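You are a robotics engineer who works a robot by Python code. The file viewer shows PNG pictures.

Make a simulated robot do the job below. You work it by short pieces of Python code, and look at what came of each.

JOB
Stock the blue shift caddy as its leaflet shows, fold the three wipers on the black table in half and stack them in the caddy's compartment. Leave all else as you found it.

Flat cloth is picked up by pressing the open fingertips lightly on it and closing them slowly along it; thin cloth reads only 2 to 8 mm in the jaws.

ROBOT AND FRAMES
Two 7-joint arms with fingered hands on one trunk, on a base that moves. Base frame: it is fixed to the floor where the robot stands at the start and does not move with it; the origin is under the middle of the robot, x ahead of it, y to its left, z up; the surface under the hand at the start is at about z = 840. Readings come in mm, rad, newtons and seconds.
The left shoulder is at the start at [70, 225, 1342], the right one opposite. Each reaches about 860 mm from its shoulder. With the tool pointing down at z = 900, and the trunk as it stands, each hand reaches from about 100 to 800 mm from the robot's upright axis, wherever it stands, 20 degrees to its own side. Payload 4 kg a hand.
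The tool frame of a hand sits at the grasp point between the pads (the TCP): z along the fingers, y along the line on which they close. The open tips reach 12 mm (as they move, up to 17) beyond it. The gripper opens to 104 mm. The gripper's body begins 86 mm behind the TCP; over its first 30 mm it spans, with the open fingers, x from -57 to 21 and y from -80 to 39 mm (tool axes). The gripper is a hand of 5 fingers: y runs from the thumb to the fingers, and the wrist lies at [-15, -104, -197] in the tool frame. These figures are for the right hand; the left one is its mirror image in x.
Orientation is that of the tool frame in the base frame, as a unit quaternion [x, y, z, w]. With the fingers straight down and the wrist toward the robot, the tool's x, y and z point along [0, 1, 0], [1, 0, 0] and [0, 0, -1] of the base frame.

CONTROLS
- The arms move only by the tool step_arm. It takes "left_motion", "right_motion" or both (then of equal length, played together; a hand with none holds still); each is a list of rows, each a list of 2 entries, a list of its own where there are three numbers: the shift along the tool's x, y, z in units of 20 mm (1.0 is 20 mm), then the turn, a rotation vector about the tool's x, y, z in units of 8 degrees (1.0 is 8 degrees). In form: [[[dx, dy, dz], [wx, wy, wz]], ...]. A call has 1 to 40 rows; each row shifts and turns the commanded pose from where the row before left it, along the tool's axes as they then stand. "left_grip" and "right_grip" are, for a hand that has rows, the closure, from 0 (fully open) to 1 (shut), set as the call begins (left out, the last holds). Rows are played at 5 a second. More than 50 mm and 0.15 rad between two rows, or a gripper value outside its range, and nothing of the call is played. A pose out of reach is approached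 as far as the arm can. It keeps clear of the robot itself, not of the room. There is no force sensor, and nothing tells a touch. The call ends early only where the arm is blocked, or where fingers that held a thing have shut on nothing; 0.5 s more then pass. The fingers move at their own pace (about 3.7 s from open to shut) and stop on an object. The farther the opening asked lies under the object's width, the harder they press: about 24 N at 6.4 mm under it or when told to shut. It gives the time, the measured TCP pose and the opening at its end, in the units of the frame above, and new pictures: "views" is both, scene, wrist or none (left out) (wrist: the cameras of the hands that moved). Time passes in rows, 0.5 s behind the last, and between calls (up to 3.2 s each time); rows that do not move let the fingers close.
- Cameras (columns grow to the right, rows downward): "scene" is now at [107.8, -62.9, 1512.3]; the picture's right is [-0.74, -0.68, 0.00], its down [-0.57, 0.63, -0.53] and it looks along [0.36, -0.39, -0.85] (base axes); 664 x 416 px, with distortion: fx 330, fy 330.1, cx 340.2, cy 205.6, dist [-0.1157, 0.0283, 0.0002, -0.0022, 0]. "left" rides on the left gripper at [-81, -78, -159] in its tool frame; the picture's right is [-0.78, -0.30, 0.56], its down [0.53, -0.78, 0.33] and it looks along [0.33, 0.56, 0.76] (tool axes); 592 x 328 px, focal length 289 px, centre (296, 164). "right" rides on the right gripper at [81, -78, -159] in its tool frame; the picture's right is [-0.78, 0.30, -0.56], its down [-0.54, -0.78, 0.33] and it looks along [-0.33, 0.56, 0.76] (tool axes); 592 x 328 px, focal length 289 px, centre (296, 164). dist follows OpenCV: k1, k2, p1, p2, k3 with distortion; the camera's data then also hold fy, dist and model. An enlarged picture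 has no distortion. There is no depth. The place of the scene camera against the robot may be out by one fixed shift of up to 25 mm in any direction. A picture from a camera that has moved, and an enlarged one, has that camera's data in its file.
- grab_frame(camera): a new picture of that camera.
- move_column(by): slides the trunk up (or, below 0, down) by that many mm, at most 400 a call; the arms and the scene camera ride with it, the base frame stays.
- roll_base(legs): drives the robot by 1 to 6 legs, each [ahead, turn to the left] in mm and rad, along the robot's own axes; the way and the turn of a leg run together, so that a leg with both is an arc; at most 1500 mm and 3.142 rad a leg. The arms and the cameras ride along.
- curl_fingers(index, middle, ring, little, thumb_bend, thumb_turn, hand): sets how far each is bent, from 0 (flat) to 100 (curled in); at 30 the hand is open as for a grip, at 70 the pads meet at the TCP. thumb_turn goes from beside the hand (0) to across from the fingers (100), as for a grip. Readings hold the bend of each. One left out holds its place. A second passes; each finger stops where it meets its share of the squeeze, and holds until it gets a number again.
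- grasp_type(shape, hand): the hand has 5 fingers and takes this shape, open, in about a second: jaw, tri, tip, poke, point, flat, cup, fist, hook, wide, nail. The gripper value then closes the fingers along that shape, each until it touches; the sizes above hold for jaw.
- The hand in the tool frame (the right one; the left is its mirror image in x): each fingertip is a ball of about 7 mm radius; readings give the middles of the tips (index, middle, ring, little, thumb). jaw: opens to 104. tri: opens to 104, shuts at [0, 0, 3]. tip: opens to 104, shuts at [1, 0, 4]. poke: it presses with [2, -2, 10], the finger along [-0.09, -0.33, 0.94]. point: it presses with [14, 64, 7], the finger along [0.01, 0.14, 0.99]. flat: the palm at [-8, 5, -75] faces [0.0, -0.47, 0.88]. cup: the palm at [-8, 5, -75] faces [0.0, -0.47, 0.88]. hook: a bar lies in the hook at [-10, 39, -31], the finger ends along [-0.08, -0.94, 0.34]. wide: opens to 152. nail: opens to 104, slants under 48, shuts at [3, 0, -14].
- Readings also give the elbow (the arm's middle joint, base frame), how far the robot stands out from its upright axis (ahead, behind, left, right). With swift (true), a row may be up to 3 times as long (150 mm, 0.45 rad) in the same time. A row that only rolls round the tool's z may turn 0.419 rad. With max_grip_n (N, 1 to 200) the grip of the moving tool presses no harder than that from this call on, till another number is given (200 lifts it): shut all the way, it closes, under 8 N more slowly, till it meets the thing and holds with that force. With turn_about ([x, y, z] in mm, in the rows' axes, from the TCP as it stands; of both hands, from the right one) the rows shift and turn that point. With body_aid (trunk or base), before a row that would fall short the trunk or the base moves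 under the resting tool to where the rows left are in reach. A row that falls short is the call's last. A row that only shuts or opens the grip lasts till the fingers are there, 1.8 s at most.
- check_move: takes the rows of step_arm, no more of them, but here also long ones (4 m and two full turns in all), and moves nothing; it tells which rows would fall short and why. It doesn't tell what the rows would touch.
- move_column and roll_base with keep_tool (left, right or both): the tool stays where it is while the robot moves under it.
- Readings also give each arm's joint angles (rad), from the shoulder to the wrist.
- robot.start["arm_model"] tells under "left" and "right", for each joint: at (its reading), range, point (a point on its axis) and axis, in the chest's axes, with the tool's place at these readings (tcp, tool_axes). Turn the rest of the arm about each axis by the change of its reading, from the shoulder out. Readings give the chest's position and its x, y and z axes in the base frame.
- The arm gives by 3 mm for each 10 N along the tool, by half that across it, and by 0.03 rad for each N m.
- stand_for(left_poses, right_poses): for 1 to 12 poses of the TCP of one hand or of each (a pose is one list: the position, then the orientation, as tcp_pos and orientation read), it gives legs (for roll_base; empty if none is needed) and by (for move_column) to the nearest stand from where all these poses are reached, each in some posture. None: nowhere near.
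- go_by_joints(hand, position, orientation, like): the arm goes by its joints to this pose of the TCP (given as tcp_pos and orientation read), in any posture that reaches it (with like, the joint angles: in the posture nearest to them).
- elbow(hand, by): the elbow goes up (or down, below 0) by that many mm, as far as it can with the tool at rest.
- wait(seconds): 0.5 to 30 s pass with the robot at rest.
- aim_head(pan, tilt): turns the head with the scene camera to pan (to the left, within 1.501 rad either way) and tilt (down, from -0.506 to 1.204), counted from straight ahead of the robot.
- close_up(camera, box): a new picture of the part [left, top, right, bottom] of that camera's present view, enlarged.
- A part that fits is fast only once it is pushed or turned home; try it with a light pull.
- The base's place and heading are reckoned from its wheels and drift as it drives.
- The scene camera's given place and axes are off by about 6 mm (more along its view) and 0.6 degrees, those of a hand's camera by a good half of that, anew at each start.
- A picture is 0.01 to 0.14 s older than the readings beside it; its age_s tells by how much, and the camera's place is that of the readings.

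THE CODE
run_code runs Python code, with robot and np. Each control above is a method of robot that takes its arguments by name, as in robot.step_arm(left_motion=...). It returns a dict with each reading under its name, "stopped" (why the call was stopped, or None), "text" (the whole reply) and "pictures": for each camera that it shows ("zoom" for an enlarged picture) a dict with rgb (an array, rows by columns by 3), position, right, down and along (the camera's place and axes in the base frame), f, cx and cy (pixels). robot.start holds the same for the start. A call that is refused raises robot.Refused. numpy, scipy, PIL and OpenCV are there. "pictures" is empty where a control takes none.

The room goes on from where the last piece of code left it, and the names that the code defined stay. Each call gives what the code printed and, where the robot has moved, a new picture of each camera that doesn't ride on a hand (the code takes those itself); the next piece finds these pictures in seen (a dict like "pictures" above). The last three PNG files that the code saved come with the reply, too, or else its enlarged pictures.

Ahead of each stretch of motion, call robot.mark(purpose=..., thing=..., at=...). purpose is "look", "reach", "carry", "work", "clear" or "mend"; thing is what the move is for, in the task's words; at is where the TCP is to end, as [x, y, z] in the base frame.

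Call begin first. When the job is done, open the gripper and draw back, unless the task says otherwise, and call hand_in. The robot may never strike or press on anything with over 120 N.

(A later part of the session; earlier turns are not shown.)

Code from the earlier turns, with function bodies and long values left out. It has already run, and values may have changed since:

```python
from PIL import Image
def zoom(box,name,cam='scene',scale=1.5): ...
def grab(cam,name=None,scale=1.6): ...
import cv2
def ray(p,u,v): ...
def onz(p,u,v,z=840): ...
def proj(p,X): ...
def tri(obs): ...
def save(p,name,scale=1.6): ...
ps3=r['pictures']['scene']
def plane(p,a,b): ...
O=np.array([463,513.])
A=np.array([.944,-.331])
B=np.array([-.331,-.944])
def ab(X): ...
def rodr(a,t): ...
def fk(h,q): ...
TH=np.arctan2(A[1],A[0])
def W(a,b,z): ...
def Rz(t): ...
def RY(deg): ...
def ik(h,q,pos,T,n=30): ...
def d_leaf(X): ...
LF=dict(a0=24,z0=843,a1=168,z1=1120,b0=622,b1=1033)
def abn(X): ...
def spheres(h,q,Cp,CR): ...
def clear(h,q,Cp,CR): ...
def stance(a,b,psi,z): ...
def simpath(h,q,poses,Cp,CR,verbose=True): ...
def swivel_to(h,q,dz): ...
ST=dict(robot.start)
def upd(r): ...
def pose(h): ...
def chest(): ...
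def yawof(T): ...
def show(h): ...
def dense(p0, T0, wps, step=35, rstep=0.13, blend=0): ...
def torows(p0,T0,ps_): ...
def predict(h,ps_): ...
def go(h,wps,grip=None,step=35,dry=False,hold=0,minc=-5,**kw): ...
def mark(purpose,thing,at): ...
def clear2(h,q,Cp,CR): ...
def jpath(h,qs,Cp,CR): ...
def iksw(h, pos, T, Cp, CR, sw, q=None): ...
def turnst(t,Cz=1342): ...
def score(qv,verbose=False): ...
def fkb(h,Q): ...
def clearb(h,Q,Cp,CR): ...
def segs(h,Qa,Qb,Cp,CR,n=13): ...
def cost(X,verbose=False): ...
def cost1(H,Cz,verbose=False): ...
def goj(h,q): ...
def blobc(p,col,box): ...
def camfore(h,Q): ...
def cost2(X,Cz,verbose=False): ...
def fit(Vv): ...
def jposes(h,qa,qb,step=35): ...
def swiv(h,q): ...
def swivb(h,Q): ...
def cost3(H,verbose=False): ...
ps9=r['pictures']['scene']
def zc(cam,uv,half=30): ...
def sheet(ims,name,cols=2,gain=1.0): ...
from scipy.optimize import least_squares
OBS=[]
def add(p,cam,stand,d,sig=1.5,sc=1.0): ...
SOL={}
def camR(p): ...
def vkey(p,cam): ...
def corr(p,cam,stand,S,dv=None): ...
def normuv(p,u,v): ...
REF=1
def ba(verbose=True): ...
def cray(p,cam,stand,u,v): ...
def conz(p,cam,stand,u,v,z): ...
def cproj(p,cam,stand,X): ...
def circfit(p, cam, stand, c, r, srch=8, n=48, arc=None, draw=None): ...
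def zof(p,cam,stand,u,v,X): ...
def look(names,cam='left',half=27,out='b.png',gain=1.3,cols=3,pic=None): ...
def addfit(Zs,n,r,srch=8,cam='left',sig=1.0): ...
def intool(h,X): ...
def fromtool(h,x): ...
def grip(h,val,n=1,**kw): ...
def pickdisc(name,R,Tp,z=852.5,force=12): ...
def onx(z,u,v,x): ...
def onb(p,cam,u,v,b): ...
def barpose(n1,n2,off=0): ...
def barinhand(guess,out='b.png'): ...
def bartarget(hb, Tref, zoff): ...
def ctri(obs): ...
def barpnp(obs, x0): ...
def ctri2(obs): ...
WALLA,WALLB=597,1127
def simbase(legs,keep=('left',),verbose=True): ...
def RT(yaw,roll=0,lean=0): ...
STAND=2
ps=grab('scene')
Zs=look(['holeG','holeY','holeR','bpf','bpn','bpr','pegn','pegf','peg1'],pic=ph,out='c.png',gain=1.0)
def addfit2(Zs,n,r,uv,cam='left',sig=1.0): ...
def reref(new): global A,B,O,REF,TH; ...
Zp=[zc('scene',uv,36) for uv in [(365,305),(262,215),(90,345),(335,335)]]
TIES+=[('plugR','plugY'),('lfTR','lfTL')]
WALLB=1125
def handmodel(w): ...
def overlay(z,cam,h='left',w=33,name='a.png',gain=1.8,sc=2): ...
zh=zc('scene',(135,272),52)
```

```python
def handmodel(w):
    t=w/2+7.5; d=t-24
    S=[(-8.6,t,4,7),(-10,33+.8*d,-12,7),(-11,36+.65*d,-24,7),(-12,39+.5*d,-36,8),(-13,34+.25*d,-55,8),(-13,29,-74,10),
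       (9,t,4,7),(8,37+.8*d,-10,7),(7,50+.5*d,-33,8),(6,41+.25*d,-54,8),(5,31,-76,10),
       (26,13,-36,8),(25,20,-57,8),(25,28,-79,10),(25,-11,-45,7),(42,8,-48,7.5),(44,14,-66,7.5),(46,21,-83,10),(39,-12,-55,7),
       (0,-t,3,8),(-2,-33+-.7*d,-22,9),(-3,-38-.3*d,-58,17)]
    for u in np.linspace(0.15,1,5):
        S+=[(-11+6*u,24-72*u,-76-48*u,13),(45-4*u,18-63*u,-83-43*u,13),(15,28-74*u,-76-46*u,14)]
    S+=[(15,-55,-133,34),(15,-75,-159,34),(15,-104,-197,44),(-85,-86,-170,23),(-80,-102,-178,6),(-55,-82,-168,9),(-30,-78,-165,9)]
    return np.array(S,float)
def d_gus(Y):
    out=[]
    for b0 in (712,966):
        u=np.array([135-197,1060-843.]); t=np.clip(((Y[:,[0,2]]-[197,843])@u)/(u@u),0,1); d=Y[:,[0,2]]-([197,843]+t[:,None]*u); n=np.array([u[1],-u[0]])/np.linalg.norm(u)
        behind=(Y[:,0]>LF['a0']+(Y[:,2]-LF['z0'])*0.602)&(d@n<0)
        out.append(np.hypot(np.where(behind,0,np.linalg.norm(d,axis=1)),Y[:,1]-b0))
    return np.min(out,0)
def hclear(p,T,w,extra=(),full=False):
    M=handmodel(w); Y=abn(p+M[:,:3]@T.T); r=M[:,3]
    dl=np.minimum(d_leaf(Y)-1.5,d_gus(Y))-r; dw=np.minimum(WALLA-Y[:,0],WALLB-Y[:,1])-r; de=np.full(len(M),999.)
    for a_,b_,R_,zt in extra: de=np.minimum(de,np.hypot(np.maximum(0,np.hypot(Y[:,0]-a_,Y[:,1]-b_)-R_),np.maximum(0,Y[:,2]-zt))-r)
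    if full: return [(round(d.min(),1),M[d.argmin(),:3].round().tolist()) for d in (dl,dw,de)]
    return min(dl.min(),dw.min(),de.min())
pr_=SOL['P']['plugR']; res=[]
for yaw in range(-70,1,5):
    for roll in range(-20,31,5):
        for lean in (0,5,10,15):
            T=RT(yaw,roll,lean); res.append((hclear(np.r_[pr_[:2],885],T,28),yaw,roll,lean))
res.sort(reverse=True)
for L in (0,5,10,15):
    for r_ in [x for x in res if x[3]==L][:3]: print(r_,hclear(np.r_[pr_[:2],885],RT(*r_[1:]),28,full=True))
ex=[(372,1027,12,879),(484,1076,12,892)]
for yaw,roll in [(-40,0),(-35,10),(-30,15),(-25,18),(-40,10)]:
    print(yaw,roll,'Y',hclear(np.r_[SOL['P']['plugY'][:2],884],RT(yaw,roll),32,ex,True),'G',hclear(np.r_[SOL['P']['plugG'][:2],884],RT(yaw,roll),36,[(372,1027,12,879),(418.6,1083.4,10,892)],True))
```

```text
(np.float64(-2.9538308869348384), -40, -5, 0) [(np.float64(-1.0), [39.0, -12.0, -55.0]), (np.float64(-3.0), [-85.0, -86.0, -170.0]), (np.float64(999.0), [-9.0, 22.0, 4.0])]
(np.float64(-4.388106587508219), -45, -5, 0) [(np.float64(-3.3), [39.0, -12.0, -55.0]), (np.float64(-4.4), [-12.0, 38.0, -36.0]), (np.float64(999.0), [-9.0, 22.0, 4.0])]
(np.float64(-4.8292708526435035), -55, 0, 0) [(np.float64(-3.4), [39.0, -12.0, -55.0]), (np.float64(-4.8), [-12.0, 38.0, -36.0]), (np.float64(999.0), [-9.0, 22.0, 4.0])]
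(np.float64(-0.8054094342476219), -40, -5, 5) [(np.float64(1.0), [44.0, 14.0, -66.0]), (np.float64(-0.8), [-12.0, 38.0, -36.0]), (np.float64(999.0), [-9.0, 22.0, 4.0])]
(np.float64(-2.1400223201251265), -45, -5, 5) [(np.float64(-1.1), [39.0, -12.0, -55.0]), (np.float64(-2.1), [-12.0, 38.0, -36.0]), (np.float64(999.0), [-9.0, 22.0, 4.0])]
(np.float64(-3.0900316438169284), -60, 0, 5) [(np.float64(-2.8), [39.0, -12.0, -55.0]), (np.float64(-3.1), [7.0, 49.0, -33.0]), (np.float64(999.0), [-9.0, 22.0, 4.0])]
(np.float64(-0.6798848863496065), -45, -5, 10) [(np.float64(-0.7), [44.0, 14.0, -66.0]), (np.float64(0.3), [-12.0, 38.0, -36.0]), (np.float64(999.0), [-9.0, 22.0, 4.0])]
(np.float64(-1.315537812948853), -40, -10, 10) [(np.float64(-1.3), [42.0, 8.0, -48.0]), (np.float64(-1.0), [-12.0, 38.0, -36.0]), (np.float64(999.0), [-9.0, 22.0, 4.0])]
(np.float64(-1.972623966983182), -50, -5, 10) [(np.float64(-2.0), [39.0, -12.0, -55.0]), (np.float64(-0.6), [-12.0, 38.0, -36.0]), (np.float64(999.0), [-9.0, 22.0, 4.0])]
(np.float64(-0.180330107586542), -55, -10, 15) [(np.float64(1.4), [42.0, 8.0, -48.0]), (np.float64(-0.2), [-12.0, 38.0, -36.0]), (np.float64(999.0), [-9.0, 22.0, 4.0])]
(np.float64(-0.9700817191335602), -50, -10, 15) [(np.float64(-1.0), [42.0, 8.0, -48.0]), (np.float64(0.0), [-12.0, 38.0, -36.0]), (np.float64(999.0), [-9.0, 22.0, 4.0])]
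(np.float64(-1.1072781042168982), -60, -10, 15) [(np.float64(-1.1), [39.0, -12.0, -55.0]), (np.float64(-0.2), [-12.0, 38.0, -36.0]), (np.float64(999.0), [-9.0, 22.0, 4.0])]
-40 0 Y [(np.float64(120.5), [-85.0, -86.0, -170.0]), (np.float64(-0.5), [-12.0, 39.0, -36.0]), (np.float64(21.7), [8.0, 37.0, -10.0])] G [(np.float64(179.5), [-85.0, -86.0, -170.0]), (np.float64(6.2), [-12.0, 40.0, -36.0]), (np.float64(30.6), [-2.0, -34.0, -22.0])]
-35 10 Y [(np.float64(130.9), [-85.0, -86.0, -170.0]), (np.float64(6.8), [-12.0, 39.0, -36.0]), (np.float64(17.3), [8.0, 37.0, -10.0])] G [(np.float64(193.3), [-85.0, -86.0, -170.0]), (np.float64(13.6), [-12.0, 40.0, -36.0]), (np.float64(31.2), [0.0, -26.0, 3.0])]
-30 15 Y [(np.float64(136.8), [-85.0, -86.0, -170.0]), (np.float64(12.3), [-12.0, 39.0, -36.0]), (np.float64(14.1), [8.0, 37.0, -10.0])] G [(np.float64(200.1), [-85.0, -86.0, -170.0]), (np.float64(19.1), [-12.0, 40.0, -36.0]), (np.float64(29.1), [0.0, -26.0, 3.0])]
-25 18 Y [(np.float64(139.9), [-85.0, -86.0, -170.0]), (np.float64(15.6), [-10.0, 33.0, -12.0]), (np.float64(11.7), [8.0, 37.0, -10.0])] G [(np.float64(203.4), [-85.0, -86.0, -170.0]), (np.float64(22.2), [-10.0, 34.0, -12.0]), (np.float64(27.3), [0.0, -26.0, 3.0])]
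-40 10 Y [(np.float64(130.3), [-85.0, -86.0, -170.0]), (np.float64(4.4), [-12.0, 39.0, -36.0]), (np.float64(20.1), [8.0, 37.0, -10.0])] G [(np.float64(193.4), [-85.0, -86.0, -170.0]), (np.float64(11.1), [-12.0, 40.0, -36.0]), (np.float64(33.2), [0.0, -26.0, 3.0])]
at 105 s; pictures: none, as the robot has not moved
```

```python
_hm=handmodel; SHAPE=['tri']
def handmodel(w):
    M=_hm(w); t=w/2+7.5; d=t-24
    if SHAPE[0]=='jaw':
        M[0,0]=-6; M[6,0]=11
        M[11]=(26,46+.5*d,-38,8); M[12]=(25,37+.25*d,-58,8); M[14]=(28,t,0,7); M[15]=(44,40+.5*d,-52,7.5); M[16]=(45,31,-67,7.5); M[18]=(43,t,-14,7)
        M=np.vstack([M,(27,35+.8*d,-15,7),(43,33+.8*d,-30,7),(28,8,0,7),(42,10,-12,7)])
    if SHAPE[0]=='tip':
        M[6]=(9,-7,-55,7); M[7]=(9,-9,-38,7); M[8]=(8,16,-30,8); M[9]=(6,23,-53,8); M[:4,0]+=[7,6,5,3]
    return M
WALLB=1126
for sh in ('tri','jaw','tip'):
    SHAPE[0]=sh; res=[]
    for yaw in range(-110,11,5):
        for roll in list(range(-80,-20,10))+list(range(-20,26,5)):
            for lean in (0,10,15,20,25,30):
                T=RT(yaw,roll,lean); res.append((round(hclear(np.r_[pr_[:2],885],T,25),1),yaw,roll,lean))
    res.sort(reverse=True); print(sh)
    for L in (0,10,15,20,25,30):
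        for r_ in [x for x in res if x[3]==L][:2]: print('  ',r_,hclear(np.r_[pr_[:2],885],RT(*r_[1:]),25,full=True)[:2])
SHAPE[0]='tri'
```

```text
tri
   (np.float64(-2.0), -40, -5, 0) [(np.float64(-1.0), [39.0, -12.0, -55.0]), (np.float64(-2.0), [-85.0, -86.0, -170.0])]
   (np.float64(-3.3), -45, -5, 0) [(np.float64(-3.3), [39.0, -12.0, -55.0]), (np.float64(-2.9), [-12.0, 37.0, -36.0])]
   (np.float64(-0.5), -45, -10, 10) [(np.float64(0.8), [42.0, 8.0, -48.0]), (np.float64(-0.5), [-12.0, 37.0, -36.0])]
   (np.float64(-0.7), -45, -5, 10) [(np.float64(-0.7), [44.0, 14.0, -66.0]), (np.float64(1.8), [-12.0, 37.0, -36.0])]
   (np.float64(1.4), -55, -10, 15) [(np.float64(1.4), [42.0, 8.0, -48.0]), (np.float64(1.4), [-12.0, 37.0, -36.0])]
   (np.float64(-0.3), -45, -15, 15) [(np.float64(1.4), [42.0, 8.0, -48.0]), (np.float64(-0.3), [-12.0, 37.0, -36.0])]
   (np.float64(2.1), -65, -15, 20) [(np.float64(2.1), [39.0, -12.0, -55.0]), (np.float64(2.8), [7.0, 48.0, -33.0])]
   (np.float64(1.9), -40, -15, 20) [(np.float64(1.9), [42.0, 8.0, -48.0]), (np.float64(2.6), [-12.0, 37.0, -36.0])]
   (np.float64(3.5), -40, -15, 25) [(np.float64(3.5), [42.0, 8.0, -48.0]), (np.float64(5.0), [-12.0, 37.0, -36.0])]
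   (np.float64(3.1), -55, -20, 25) [(np.float64(3.1), [42.0, 8.0, -48.0]), (np.float64(3.3), [-12.0, 37.0, -36.0])]
   (np.float64(5.7), -40, -15, 30) [(np.float64(5.7), [42.0, 8.0, -48.0]), (np.float64(7.5), [-12.0, 37.0, -36.0])]
   (np.float64(5.5), -50, -20, 30) [(np.float64(5.5), [42.0, 8.0, -48.0]), (np.float64(5.7), [-12.0, 37.0, -36.0])]
jaw
   (np.float64(-2.0), -40, -5, 0) [(np.float64(1.2), [44.0, 9.0, -89.0]), (np.float64(-2.0), [-85.0, -86.0, -170.0])]
   (np.float64(-2.5), -50, 0, 0) [(np.float64(-2.5), [44.0, 9.0, -89.0]), (np.float64(-2.1), [-12.0, 37.0, -36.0])]
   (np.float64(1.5), -45, -5, 10) [(np.float64(1.5), [46.0, 21.0, -83.0]), (np.float64(1.8), [-12.0, 37.0, -36.0])]
   (np.float64(1.1), -35, -5, 10) [(np.float64(1.1), [46.0, 21.0, -83.0]), (np.float64(2.2), [-85.0, -86.0, -170.0])]
   (np.float64(2.7), -40, -5, 15) [(np.float64(2.7), [45.0, 31.0, -67.0]), (np.float64(5.2), [-12.0, 37.0, -36.0])]
   (np.float64(2.7), -40, -10, 15) [(np.float64(7.5), [45.0, 31.0, -67.0]), (np.float64(2.7), [-12.0, 37.0, -36.0])]
   (np.float64(5.1), -40, -10, 20) [(np.float64(5.6), [45.0, 31.0, -67.0]), (np.float64(5.1), [-12.0, 37.0, -36.0])]
   (np.float64(4.7), -45, -10, 20) [(np.float64(6.5), [45.0, 31.0, -67.0]), (np.float64(4.7), [-12.0, 37.0, -36.0])]
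   (np.float64(5.5), -45, -10, 25) [(np.float64(5.5), [45.0, 31.0, -67.0]), (np.float64(7.5), [-12.0, 37.0, -36.0])]
   (np.float64(5.5), -50, -10, 25) [(np.float64(5.5), [45.0, 31.0, -67.0]), (np.float64(7.5), [-12.0, 37.0, -36.0])]
   (np.float64(8.0), -50, -15, 30) [(np.float64(8.0), [-2.0, -30.0, -22.0]), (np.float64(8.1), [-12.0, 37.0, -36.0])]
   (np.float64(7.4), -45, -15, 30) [(np.float64(7.4), [44.0, 38.0, -52.0]), (np.float64(7.7), [-12.0, 37.0, -36.0])]
tip
   (np.float64(-2.0), -40, -5, 0) [(np.float64(-1.0), [39.0, -12.0, -55.0]), (np.float64(-2.0), [-85.0, -86.0, -170.0])]
   (np.float64(-2.1), -95, -50, 0) [(np.float64(-2.1), [-2.0, -30.0, -22.0]), (np.float64(0.0), [-9.0, 37.0, -36.0])]
   (np.float64(0.9), -50, -10, 10) [(np.float64(3.1), [39.0, -12.0, -55.0]), (np.float64(0.9), [-9.0, 37.0, -36.0])]
   (np.float64(0.8), -45, -10, 10) [(np.float64(0.8), [42.0, 8.0, -48.0]), (np.float64(1.6), [-13.0, 33.0, -55.0])]
   (np.float64(1.6), -65, -15, 15) [(np.float64(1.6), [39.0, -12.0, -55.0]), (np.float64(1.6), [-9.0, 37.0, -36.0])]
   (np.float64(1.5), -50, -15, 15) [(np.float64(2.0), [42.0, 8.0, -48.0]), (np.float64(1.5), [-9.0, 37.0, -36.0])]
   (np.float64(3.2), -65, -20, 20) [(np.float64(3.6), [-2.0, -30.0, -22.0]), (np.float64(3.2), [-9.0, 37.0, -36.0])]
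   (np.float64(2.6), -60, -20, 20) [(np.float64(4.3), [42.0, 8.0, -48.0]), (np.float64(2.6), [-9.0, 37.0, -36.0])]
   (np.float64(4.8), -45, -20, 25) [(np.float64(6.6), [42.0, 8.0, -48.0]), (np.float64(4.8), [-9.0, 37.0, -36.0])]
   (np.float64(4.7), -50, -20, 25) [(np.float64(4.7), [42.0, 8.0, -48.0]), (np.float64(4.9), [-9.0, 37.0, -36.0])]
   (np.float64(7.5), -45, -20, 30) [(np.float64(7.9), [42.0, 8.0, -48.0]), (np.float64(7.5), [-9.0, 37.0, -36.0])]
   (np.float64(5.7), -40, -15, 30) [(np.float64(5.7), [42.0, 8.0, -48.0]), (np.float64(10.0), [-9.0, 37.0, -36.0])]
at 105 s; pictures: none, as the robot has not moved
```

```python
def sim(h,wps,q=None,p0=None,w=32,extra=(),verbose=True,step=35):
    Cp,CR=chest(); q=np.array(ST[h+'_joint angles'] if q is None else q); t,T,_,_=fk(h,q); p0,T0=Cp+CR@t,CR@T
    for wp in wps:
        mn=np.full(4,999.); hc=999; em=0
        for p,T in dense(p0,T0,[wp[:2]],15):
            q,e=ik(h,q,CR.T@(p-Cp),CR.T@T); em=max(em,e)
            X,r,n=spheres(h,q,Cp,CR); Y=abn(X[:16]); mn[0]=min(mn[0],(d_leaf(Y)-r[:16]).min()); mn[1]=min(mn[1],(np.minimum(WALLA-Y[:,0],WALLB-Y[:,1])-r[:16]).min())
            ho='right' if h=='left' else 'left'; Xo,ro,_=spheres(ho,ST[ho+'_joint angles'],Cp,CR); mn[2]=min(mn[2],(np.linalg.norm(X[:,None]-Xo[None],axis=2)-r[:,None]-ro[None]).min())
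            mn[3]=min(mn[3],clearb(h,q[None],Cp,CR)[0][0,3])
            if h=='left': hc=min(hc,hclear(p,T,w,extra))
        if verbose: print(ab(wp[0]).round(),'err %.0f hand %.0f'%(em,hc),'arm leaf/wall/other/body',mn.round(),'sw',swiv(h,q),np.round(q,2).tolist())
        p0,T0=wp[0],wp[1]
    return q
P=SOL['P']; TY=RT(-30,15)
def plugpath(n,hole):
    c=P[n]; h_=P[hole]
    return [(W(390,930,945),RT(-70,8)),(np.r_[c[:2],925]-12*np.r_[B,0],TY),(np.r_[c[:2],884],TY),(np.r_[c[:2],935]-5*np.r_[B,0],TY),(W(370,950,940),RT(-65,15)),(np.r_[h_[:2],925],RT(-95,15)),(np.r_[h_[:2],892],RT(-95,15)),(np.r_[h_[:2],925],RT(-95,15))]
for dz in (0,-70):
    print('elbow',dz); q=swivel_to('left',ST['left_joint angles'],dz)
    q=sim('left',plugpath('plugY','holeY')+plugpath('plugG','holeG'),q)
```

```text
elbow 0
[390. 931. 945.] err 0 hand 84 arm leaf/wall/other/body [134. 153. 306. 259.] sw 85 [0.26, 1.09, -0.68, 1.6, 1.15, -0.58, 0.1]
[ 419. 1071.  925.] err 0 hand 25 arm leaf/wall/other/body [ 26. 114. 306. 211.] sw 49 [0.44, 0.56, -0.53, 1.29, 0.35, -0.86, 0.96]
[ 419. 1083.  884.] err 0 hand 13 arm leaf/wall/other/body [ 13. 102. 302. 198.] sw 47 [0.48, 0.48, -0.56, 1.1, 0.32, -0.74, 0.94]
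[ 419. 1078.  935.] err 0 hand 15 arm leaf/wall/other/body [ 16. 103. 304. 201.] sw 48 [0.46, 0.55, -0.53, 1.3, 0.36, -0.89, 0.95]
[370. 951. 940.] err 0 hand 29 arm leaf/wall/other/body [ 35. 123. 306. 219.] sw 81 [0.24, 1.02, -0.65, 1.58, 1.16, -0.58, 0.19]
[287. 851. 925.] err 0 hand 64 arm leaf/wall/other/body [124. 164. 306. 238.] sw 99 [0.0, 1.21, -0.65, 1.72, 1.77, -0.56, -0.7]
[287. 851. 892.] err 0 hand 63 arm leaf/wall/other/body [112. 185. 306. 238.] sw 97 [0.01, 1.12, -0.66, 1.62, 1.77, -0.57, -0.78]
[287. 851. 925.] err 0 hand 63 arm leaf/wall/other/body [118. 185. 306. 238.] sw 99 [0.0, 1.21, -0.65, 1.72, 1.77, -0.56, -0.7]
[390. 931. 945.] err 0 hand 68 arm leaf/wall/other/body [132. 153. 306. 244.] sw 85 [0.26, 1.08, -0.68, 1.6, 1.15, -0.58, 0.1]
[ 484. 1064.  925.] err 0 hand 33 arm leaf/wall/other/body [ 57. 121. 306. 235.] sw 53 [0.57, 0.59, -0.56, 1.05, 0.54, -0.74, 0.77]
[ 484. 1076.  884.] err 0 hand 21 arm leaf/wall/other/body [ 45. 109. 303. 224.] sw 51 [0.62, 0.5, -0.59, 0.83, 0.55, -0.61, 0.71]
[ 484. 1071.  935.] err 0 hand 22 arm leaf/wall/other/body [ 48. 110. 304. 227.] sw 52 [0.59, 0.59, -0.56, 1.06, 0.54, -0.77, 0.78]
[370. 951. 940.] err 0 hand 34 arm leaf/wall/other/body [ 61. 125. 306. 239.] sw 81 [0.24, 1.02, -0.64, 1.58, 1.16, -0.59, 0.18]
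[326. 851. 925.] err 0 hand 102 arm leaf/wall/other/body [124. 146. 306. 277.] sw 96 [0.03, 1.17, -0.58, 1.59, 1.85, -0.68, -0.82]
[326. 851. 892.] err 0 hand 102 arm leaf/wall/other/body [124. 146. 306. 277.] sw 93 [0.04, 1.08, -0.59, 1.49, 1.85, -0.69, -0.9]
[326. 851. 925.] err 0 hand 102 arm leaf/wall/other/body [130. 146. 306. 277.] sw 95 [0.03, 1.17, -0.58, 1.59, 1.85, -0.68, -0.82]
elbow -70
[390. 931. 945.] err 0 hand 84 arm leaf/wall/other/body [ 82. 153. 306. 259.] sw 66 [0.07, 0.88, -0.28, 1.6, 1.05, -0.8, -0.08]
[ 419. 1071.  925.] err 0 hand 25 arm leaf/wall/other/body [-25. 114. 298. 171.] sw 31 [0.37, 0.39, -0.24, 1.29, 0.26, -0.92, 0.72]
[ 419. 1083.  884.] err 0 hand 13 arm leaf/wall/other/body [-31. 102. 290. 164.] sw 30 [0.41, 0.34, -0.27, 1.1, 0.23, -0.78, 0.71]
[ 419. 1078.  935.] err 0 hand 15 arm leaf/wall/other/body [-29. 103. 292. 166.] sw 31 [0.39, 0.39, -0.25, 1.3, 0.25, -0.94, 0.72]
[370. 951. 940.] err 0 hand 29 arm leaf/wall/other/body [-19. 123. 301. 178.] sw 61 [0.07, 0.81, -0.26, 1.58, 1.06, -0.81, 0.01]
[287. 851. 925.] err 0 hand 64 arm leaf/wall/other/body [ 70. 164. 306. 238.] sw 80 [-0.23, 0.98, -0.21, 1.72, 1.53, -0.82, -0.67]
[287. 851. 892.] err 0 hand 63 arm leaf/wall/other/body [ 76. 185. 306. 238.] sw 78 [-0.19, 0.91, -0.26, 1.62, 1.53, -0.81, -0.75]
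[287. 851. 925.] err 0 hand 63 arm leaf/wall/other/body [ 81. 185. 306. 238.] sw 80 [-0.23, 0.98, -0.22, 1.72, 1.53, -0.82, -0.67]
[390. 931. 945.] err 0 hand 68 arm leaf/wall/other/body [ 80. 153. 306. 244.] sw 66 [0.06, 0.87, -0.27, 1.6, 1.05, -0.81, -0.08]
[ 484. 1064.  925.] err 0 hand 33 arm leaf/wall/other/body [ 15. 121. 301. 205.] sw 35 [0.5, 0.45, -0.25, 1.05, 0.42, -0.81, 0.57]
[ 484. 1076.  884.] err 0 hand 21 arm leaf/wall/other/body [ 13. 109. 294. 201.] sw 33 [0.56, 0.39, -0.28, 0.83, 0.42, -0.67, 0.52]
[ 484. 1071.  935.] err 0 hand 22 arm leaf/wall/other/body [ 13. 110. 297. 202.] sw 34 [0.52, 0.45, -0.25, 1.06, 0.41, -0.84, 0.58]
[370. 951. 940.] err 0 hand 34 arm leaf/wall/other/body [ 15. 125. 303. 207.] sw 60 [0.07, 0.8, -0.25, 1.58, 1.05, -0.82, 0.0]
[326. 851. 925.] err 0 hand 102 arm leaf/wall/other/body [ 68. 146. 306. 260.] sw 77 [-0.15, 0.96, -0.19, 1.59, 1.59, -0.92, -0.77]
[326. 851. 892.] err 0 hand 102 arm leaf/wall/other/body [ 85. 146. 306. 277.] sw 75 [-0.11, 0.89, -0.23, 1.49, 1.58, -0.91, -0.86]
[326. 851. 925.] err 0 hand 102 arm leaf/wall/other/body [ 90. 146. 306. 277.] sw 77 [-0.15, 0.96, -0.19, 1.59, 1.59, -0.92, -0.77]
at 105 s; pictures: none, as the robot has not moved
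```

```python
TY=RT(-38,18); ex=[(372,1027,12,879),(484,1076,12,892)]
q=sim('left',plugpath('plugY','holeY')[:3],extra=ex,w=33)
c=P['plugY']
mark('reach','the yellow plug',np.r_[c[:2],884])
go('left',[(W(390,930,945),RT(-72,9)),(np.r_[c[:2],935]-25*np.r_[B,0],TY),(np.r_[c[:2],915]-3*np.r_[B,0],TY,15)],minc=-30)
ph=grab('left','a.png')
Zs=look(['plugY','plugG','bush3','cBR','cMR'],pic=ph,out='c.png',gain=2.0,half=34)
Zc=look([('f',fromtool('left',[-9,10,-20]))],cam='scene',out='b.png',half=36,gain=2.2)
```

```text
[390. 931. 945.] err 0 hand 81 arm leaf/wall/other/body [134. 153. 306. 259.] sw 85 [0.26, 1.09, -0.68, 1.6, 1.15, -0.58, 0.1]
[ 419. 1071.  925.] err 0 hand 22 arm leaf/wall/other/body [ 43. 128. 306. 226.] sw 54 [0.46, 0.62, -0.57, 1.25, 0.59, -0.74, 0.75]
[ 419. 1083.  884.] err 0 hand 10 arm leaf/wall/other/body [ 29. 116. 306. 212.] sw 52 [0.5, 0.53, -0.6, 1.06, 0.59, -0.62, 0.69]
predict left 12 rows; leaflet (45, 'upper') wall (13, 'fing') err 0 elbow [ 267.  677. 1168.] [0.5, 0.6, -0.62, 1.19, 0.59, -0.7, 0.76]
left abz [ 418.2 1081.4  914.3] yaw -38.0 tilt 18.1 w 33.1 q [0.49, 0.58, -0.59, 1.18, 0.59, -0.71, 0.73] ((40, 'upper'), (11, 'fing'), array([ 263.,  679., 1164.])) chest z 1405.0
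bush3 out of view [332.5 341.3]
cMR out of view [316.2 434. ]
at 107 s; pictures: scene, a.png, c.png, b.png
```

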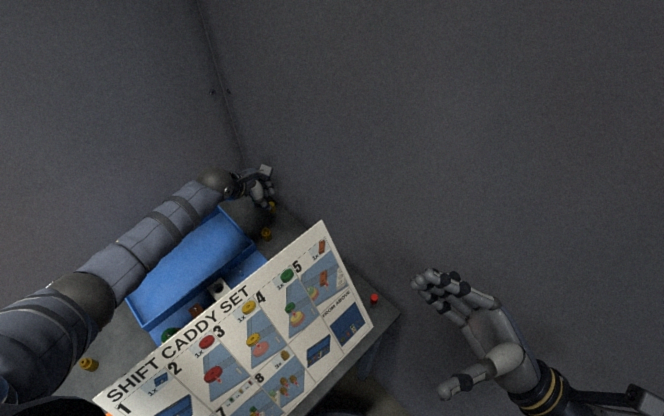

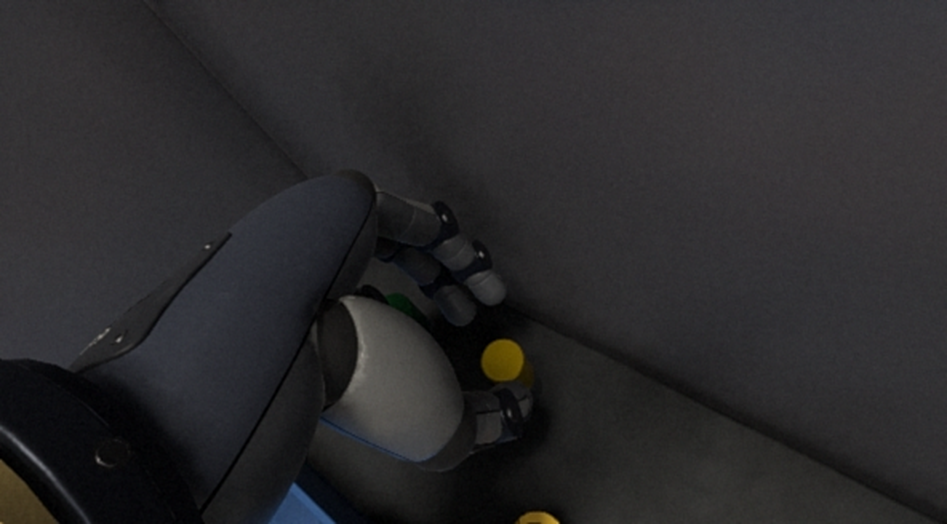

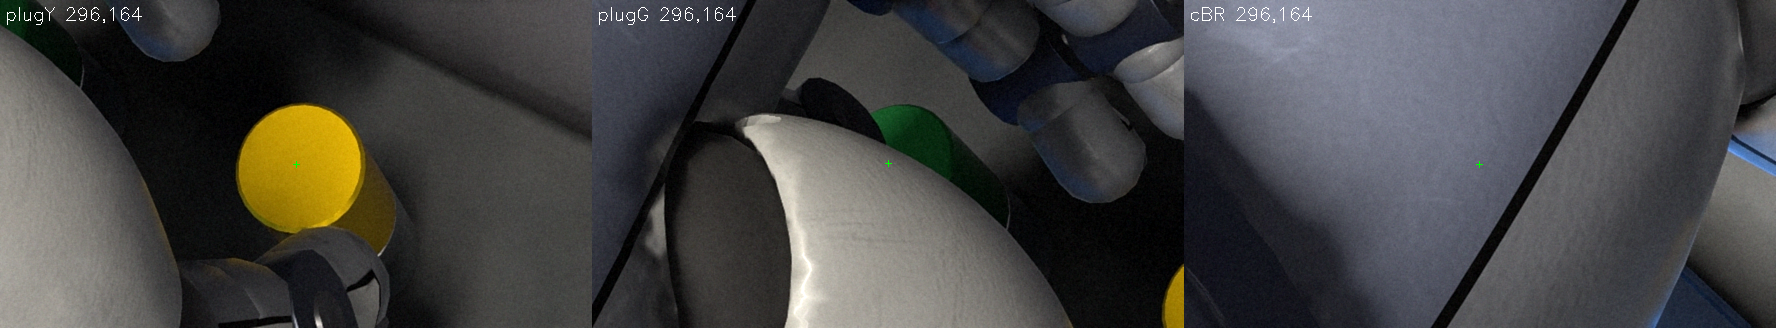

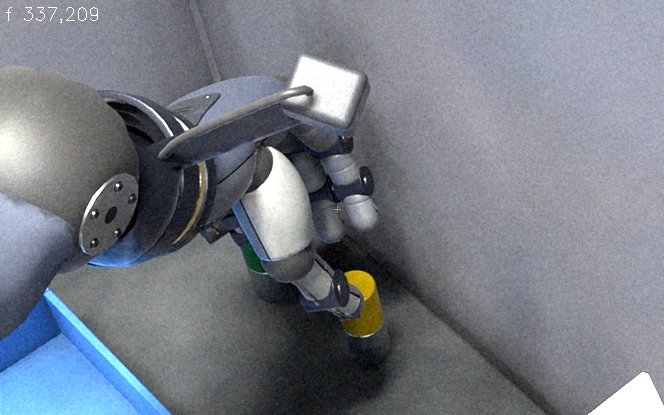

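```python
addfit(Zs,'plugY',9.4,10); ba(False)
c=SOL['P']['plugY']; g=np.r_[c[:2],879.5]-TY@[0.2,0,3.5]
go('left',[(g+[0,0,20],TY,12),(g,TY,10)],minc=-30)
grip('left',1.0,max_grip_n=10)
Zs=look([('top',c)],out='c.png',gain=2.0,half=34)
c2,r2,e=circfit(Zs['top'],'left',STAND,c,9.4,14); print(2*r2,e,c2-c,intool('left',c2))
Zc=look([('f',fromtool('left',[0,0,10]))],cam='scene',out='b.png',half=30,gain=2.6)
```

```text
plugY d 19.6 [-0.3  0.4  0. ] e 0.09 [297.5 166.9]
rms 0.30529743753698296 0.4947440973115189 [('left', 1, 'cML', np.float64(2.2)), ('left', 1, 'cBL', np.float64(1.5)), ('scene', 2, 'plugG', np.float64(1.4)), ('scene', 1, 'lfTR', np.float64(1.4)), ('scene', 0, 'cMR', np.float64(1.2))]
cam {'left': array([-3.6,  0.8,  0.3, -3.9, -1.2, -2.2]), 'right': array([-1.4, -1. , -0.1, -3.2, -3.4, -4.4]), 'scene': array([ 5. ,  6.1,  2.8, -2.1,  1.8,  1.5])} sd left [1.  0.8 1.4 1.5 1.3 1.4] stand {2: array([0., 0., 0.]), 0: array([-2.3, -0.8, 13.9]), 1: array([-1.2, -0.1,  6.1])}
predict left 3 rows; leaflet (29, 'upper') wall (11, 'fing') err 0 elbow [ 255.  691. 1158.] [0.5, 0.54, -0.61, 1.06, 0.59, -0.62, 0.69]
left abz [ 419.5 1082.2  883.4] yaw -38.1 tilt 17.8 w 33.1 q [0.5, 0.54, -0.6, 1.06, 0.59, -0.62, 0.69] ((29, 'upper'), (11, 'fing'), array([ 255.,  691., 1158.])) chest z 1405.0
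grip 13.5 [[-9.4, 11.7, 3.7], [9.3, 12.2, 4.1], [24.5, -6.5, -61.7], [35.1, -7.9, -66.9], [0.3, -15.5, 3.2]]
19.723654357242605 0.07324042737845282 [ 0.6 -0.6  0. ] [-4.1  0.6 -7.8]
at 110 s; pictures: scene, c.png, b.png
```

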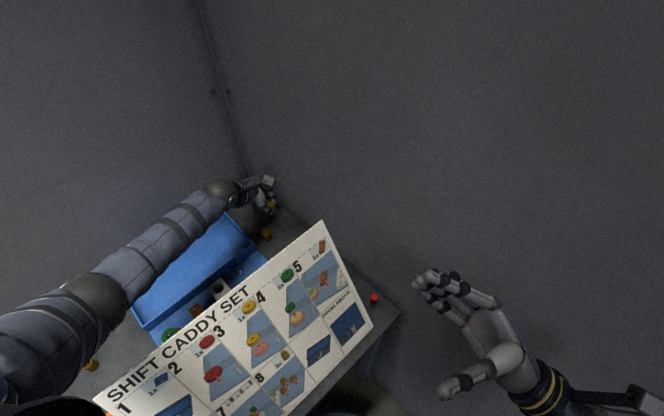

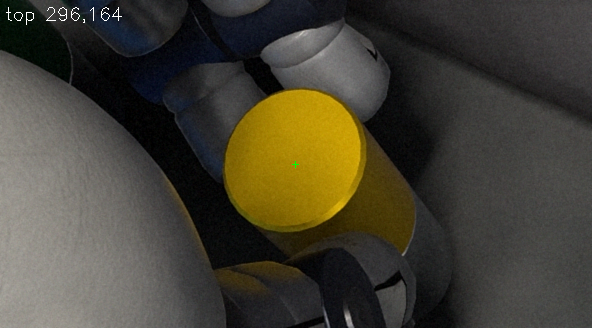

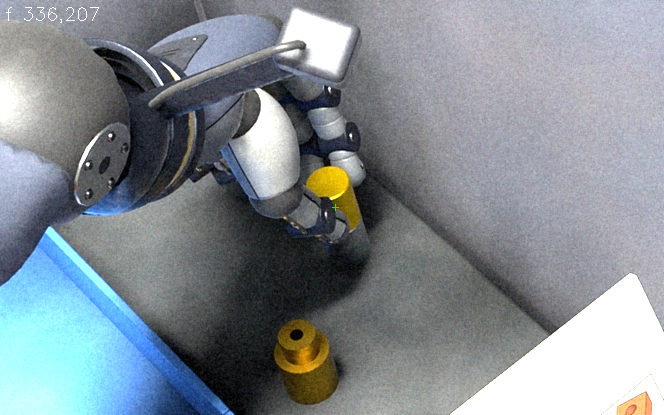

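```python
ZT=841.3; HP=c[2]-ZT
top=intool('left',c2); bot=intool('left',np.r_[c2[:2],ZT]); print(top,bot,HP)
p0,T0=pose('left'); Tq=Rz(np.radians(-55))@T0; h_=SOL['P']['holeY']; tgt=h_+[0,0,5]-Tq@bot
mark('carry','the yellow plug into the middle hole',tgt-[0,0,23])
go('left',[(p0+[0,0,14],T0,14),(W(415,1072,935),T0),(W(370,950,940),Rz(np.radians(-28))@T0),(tgt+[0,0,16]+np.r_[12*A+15*B,0],Tq),(tgt,Tq,12)],minc=-30)
ph=grab('left','a.png')
Zs=look([('top',fromtool('left',top)),('bot',fromtool('left',bot)),'holeR','holeG','bpn','pegn'],pic=ph,out='c.png',gain=1.5,half=28)
Zc=look([('f',fromtool('left',[0,0,10]))],cam='scene',out='b.png',half=30,gain=1.8)
```

```text
[-4.1  0.6 -7.8] [11.4  0.4 40.2] 50.50933342394421
predict left 14 rows; leaflet (33, 'upper') wall (11, 'fing') err 0 elbow [ 294.  498. 1263.] [-0.02, 1.16, -0.61, 1.66, 1.83, -0.6, -0.75]
left abz [288.2 850.  913.4] yaw -92.8 tilt 17.8 w 11.4 q [-0.04, 1.16, -0.59, 1.66, 1.81, -0.6, -0.74] ((67, 'cam'), (179, 'fore'), array([ 292.,  496., 1261.])) chest z 1405.2
at 114 s; pictures: scene, a.png, c.png, b.png
```

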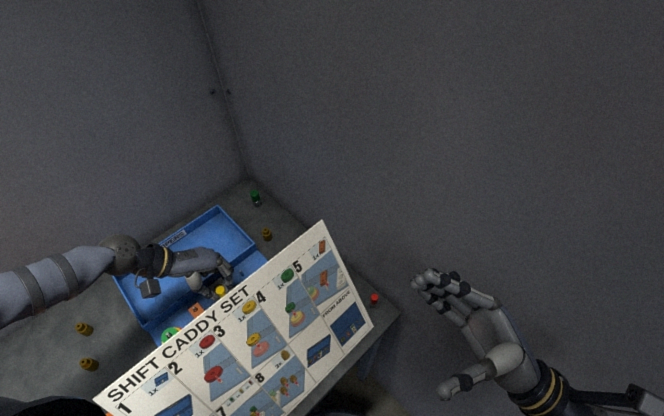

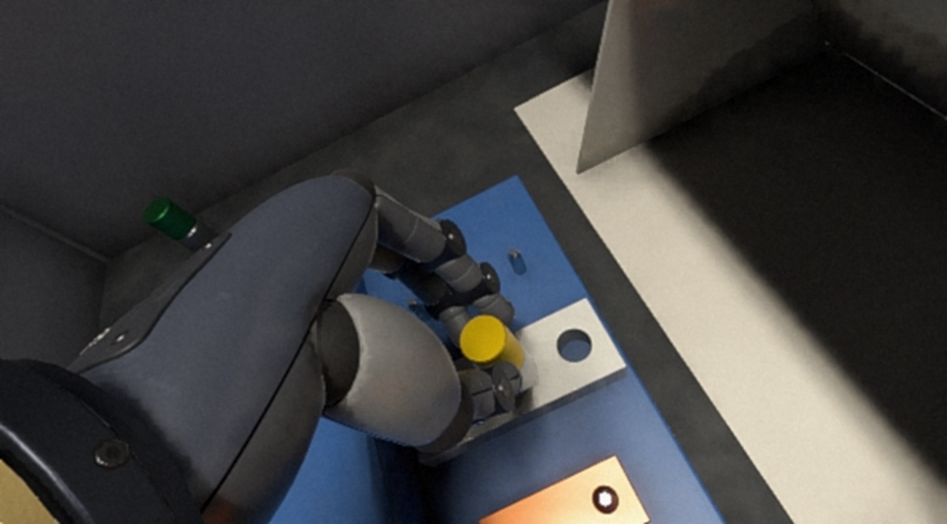

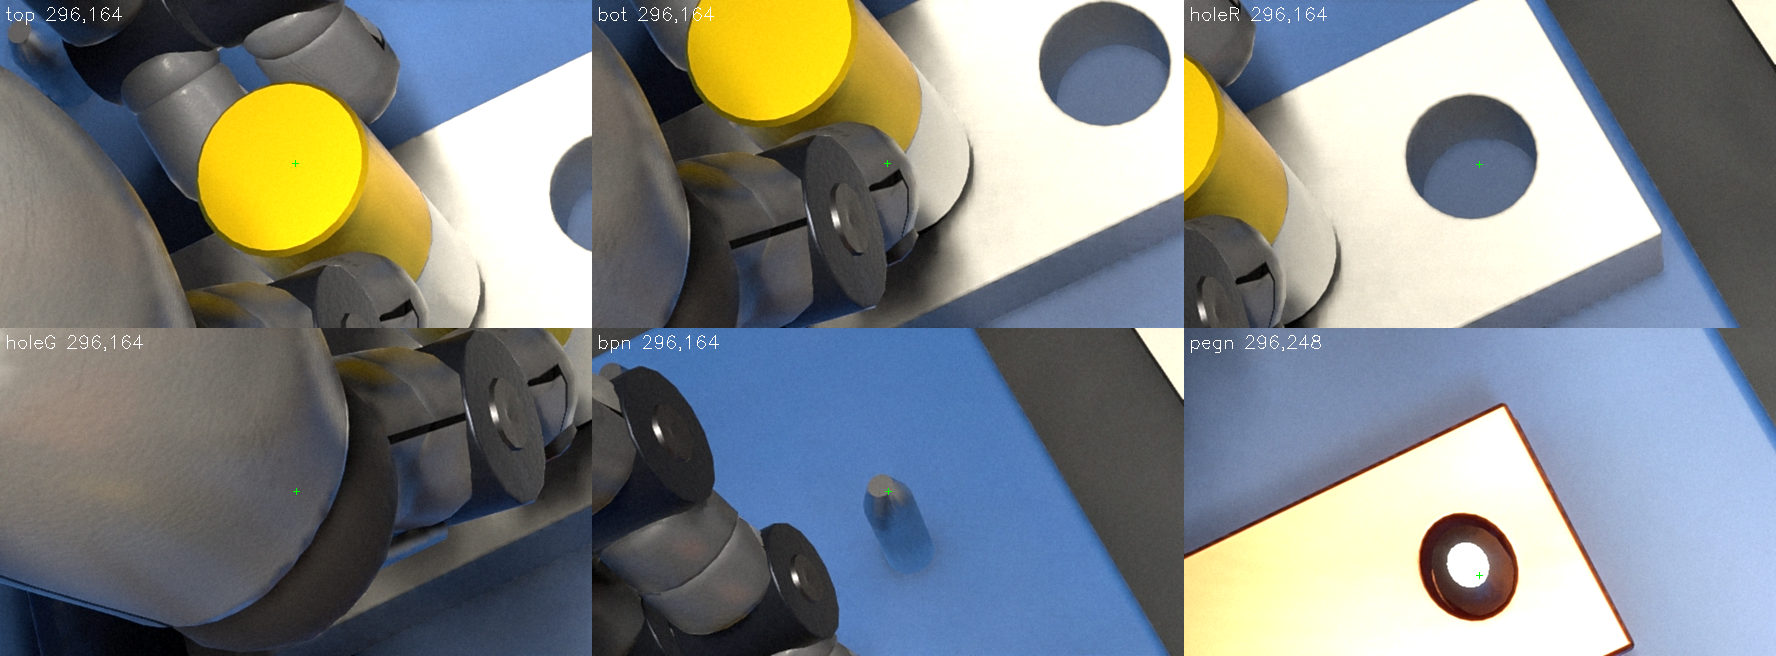

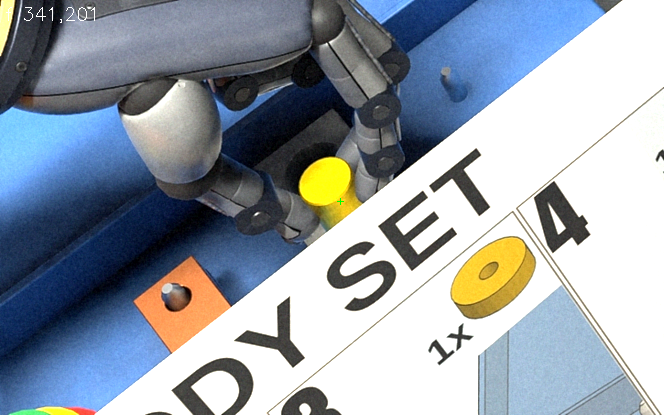

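```python
def localoff(Zs,items):
    o=[]
    for n,r_,uv in items:
        c0=SOL['P'][n] if uv is None else conz(Zs[n],'left',STAND,uv[0],uv[1],SOL['P'][n][2])
        c,r2,e=circfit(Zs[n],'left',STAND,c0,r_,10 if uv is None else 5); print(n,'d %.1f e %.2f'%(2*r2,e),np.round(c-SOL['P'][n],2).tolist()); o.append(c-SOL['P'][n])
    return np.array(o)
off=localoff(Zs,[('holeR',8.6,(288,156)),('pegn',2.1,(284,236)),('bpn',1.8,(288,158))])
def ring(c,ax,r,th):
    ax=ax/np.linalg.norm(ax); e1=np.cross(ax,[0,1,0.]); e1/=np.linalg.norm(e1); e2=np.cross(ax,e1); return c+r*(np.outer(np.cos(th),e1)+np.outer(np.sin(th),e2))
def drawrings(z,rings,name,sc=3,gain=1.3,cam='left'):
    im=cv2.resize(np.clip(z['rgb']*gain,0,255).astype('uint8'),None,fx=sc,fy=sc,interpolation=cv2.INTER_CUBIC)
    for c,ax,r,col in rings:
        for u,v in cproj(z,cam,STAND,ring(c,ax,r,np.linspace(0,6.283,48))): cv2.circle(im,(int(u*sc),int(v*sc)),2,col,-1)
    Image.fromarray(im).save(name)
zb=zc('left',cproj(ph,'left',STAND,fromtool('left',0.6*top+0.4*bot))[0]+[0,0],30)
up=np.array([0,0,1.]); tw,bw=fromtool('left',top),fromtool('left',bot)
drawrings(zb,[(tw-0.6*up,up,10,(255,0,0)),(tw-25*up,up,10,(255,0,255)),(bw+0.6*up,up,9.9,(0,255,0)),(SOL['P']['holeY']+off[0],up,10.6,(0,128,255))],'a.png')
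```

```text
holeR d 17.4 e 0.03 [0.04, -1.7, 0.0]
pegn d 4.2 e 0.02 [0.18, -1.44, 0.0]
bpn d 4.0 e 0.04 [0.08, -1.7, 0.0]
at 114 s; pictures: a.png
```

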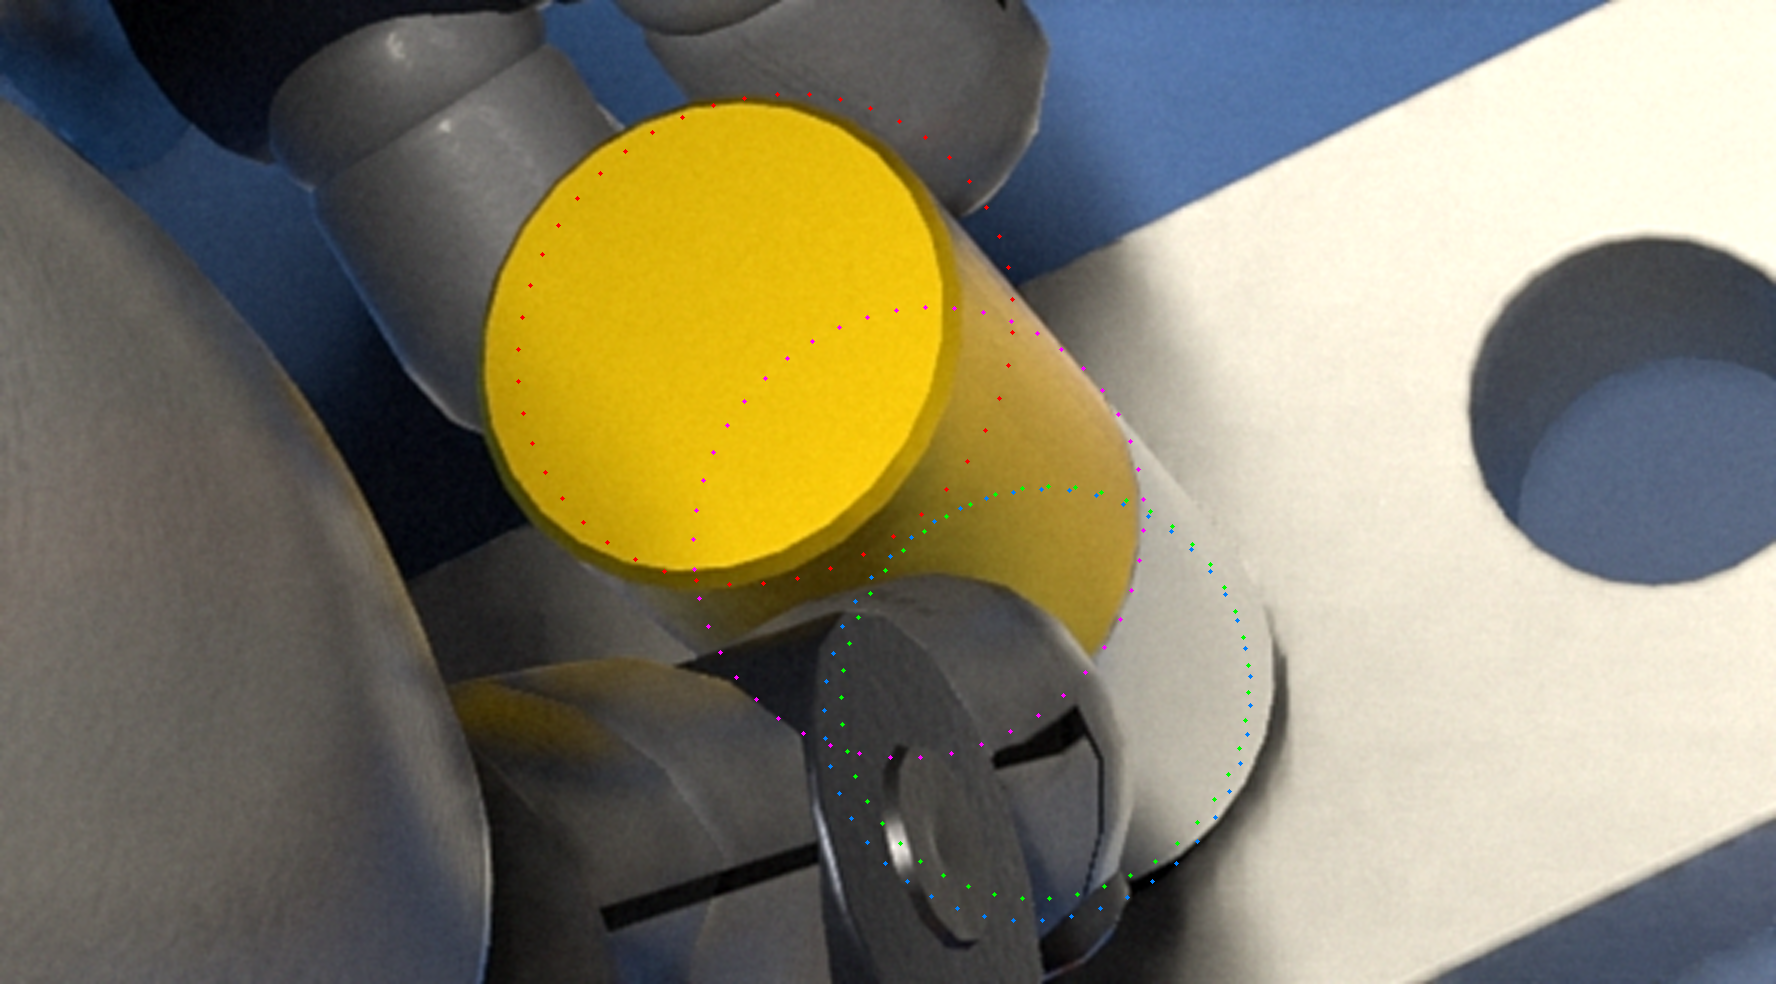

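```python
def cylfit(z,sc,top0,bot0,R,H,rings_,sil,cam='left',zs=0.4,extra=None):
    # rings_: list of (points, depth under the top, sd, radius, sd); sil: points on the side outline
    t0,b0=fromtool('left',top0),fromtool('left',bot0)
    RR=[[cray(z,cam,STAND,u/sc,v/sc) for u,v in r_[0]] for r_ in rings_]; RS=[cray(z,cam,STAND,u/sc,v/sc) for u,v in sil]
    def f(x):
        t=x[:3]; ax=np.array([x[3],x[4],1.]); ax/=np.linalg.norm(ax); r=[]
        for k,(rr,r_) in enumerate(zip(RR,rings_)):
            c=t-ax*x[5+2*k]
            r+=[(np.linalg.norm(o+d*((c-o)@ax)/(d@ax)-c)-x[6+2*k])/0.1 for o,d in rr]+[(x[5+2*k]-r_[1])/r_[2],(x[6+2*k]-r_[3])/r_[4]]
        for o,d in RS:
            n=np.cross(d,ax); n/=np.linalg.norm(n); r.append((abs((t-o)@n)-R)/0.12)
        if extra is not None:
            o,d=extra; r+=list(((t-o)-d*((t-o)@d))/1.0)
        return np.r_[r,(t[2]-t0[2])/zs]
    ax0=(t0-b0)/(t0-b0)[2]; r=least_squares(f,np.r_[t0,ax0[:2],np.ravel([(r_[1],r_[3]) for r_ in rings_])],x_scale=[1,1,1,.02,.02]+[1]*2*len(rings_),loss='soft_l1')
    x=r.x; ax=np.array([x[3],x[4],1.]); ax/=np.linalg.norm(ax); sd=np.sqrt(np.diag(np.linalg.inv(r.jac.T@r.jac)))
    print('rms %.2f'%np.sqrt(np.mean(r.fun**2)),'tilt deg',np.degrees(x[3:5]),'sd',np.round(np.degrees(sd[3:5]),2).tolist(),'rings',np.round(x[5:],2).tolist(),'top moved',x[:3]-t0,'bottom moved',x[:3]-H*ax-b0)
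    return intool('left',x[:3]),intool('left',x[:3]-H*ax)
flat=[(486,355),(500,280),(560,190),(650,125),(740,103),(820,117),(890,170),(935,250),(943,310),(925,400),(870,490),(780,552),(690,570),(600,543),(520,470)]
top2,bot2=cylfit(zb,3,top,bot,10,HP,[(flat,0,.01,9.4,.3),([(1128,440),(1140,500),(1135,570),(1105,648)],25,2,10,.05),([(1270,620),(1274,680),(1262,750),(1225,815),(1180,858),(1135,882)],HP-0.8,.7,10,.1)],[(960,230),(1040,325),(1110,410),(1200,520),(580,565),(695,655)])
tw,bw=fromtool('left',top2),fromtool('left',bot2); ax=(tw-bw)/HP
drawrings(zb,[(tw,ax,9.3,(255,0,0)),(tw-25*ax,ax,10,(255,0,255)),(bw+0.8*ax,ax,10,(0,255,0))],'a.png')
print('bottom - hole',bw-SOL['P']['holeY']-off[0])
```

```text
rms 0.82 tilt deg [ 2.8 -2.1] sd [0.13, 0.37] rings [-0.0, 9.43, 26.45, 10.01, 49.9, 10.06] top moved [ 1.4 -1.2  0. ] bottom moved [-1.   0.7  0.1]
bottom - hole [-1.5  2.6  5. ]
at 114 s; pictures: a.png
```

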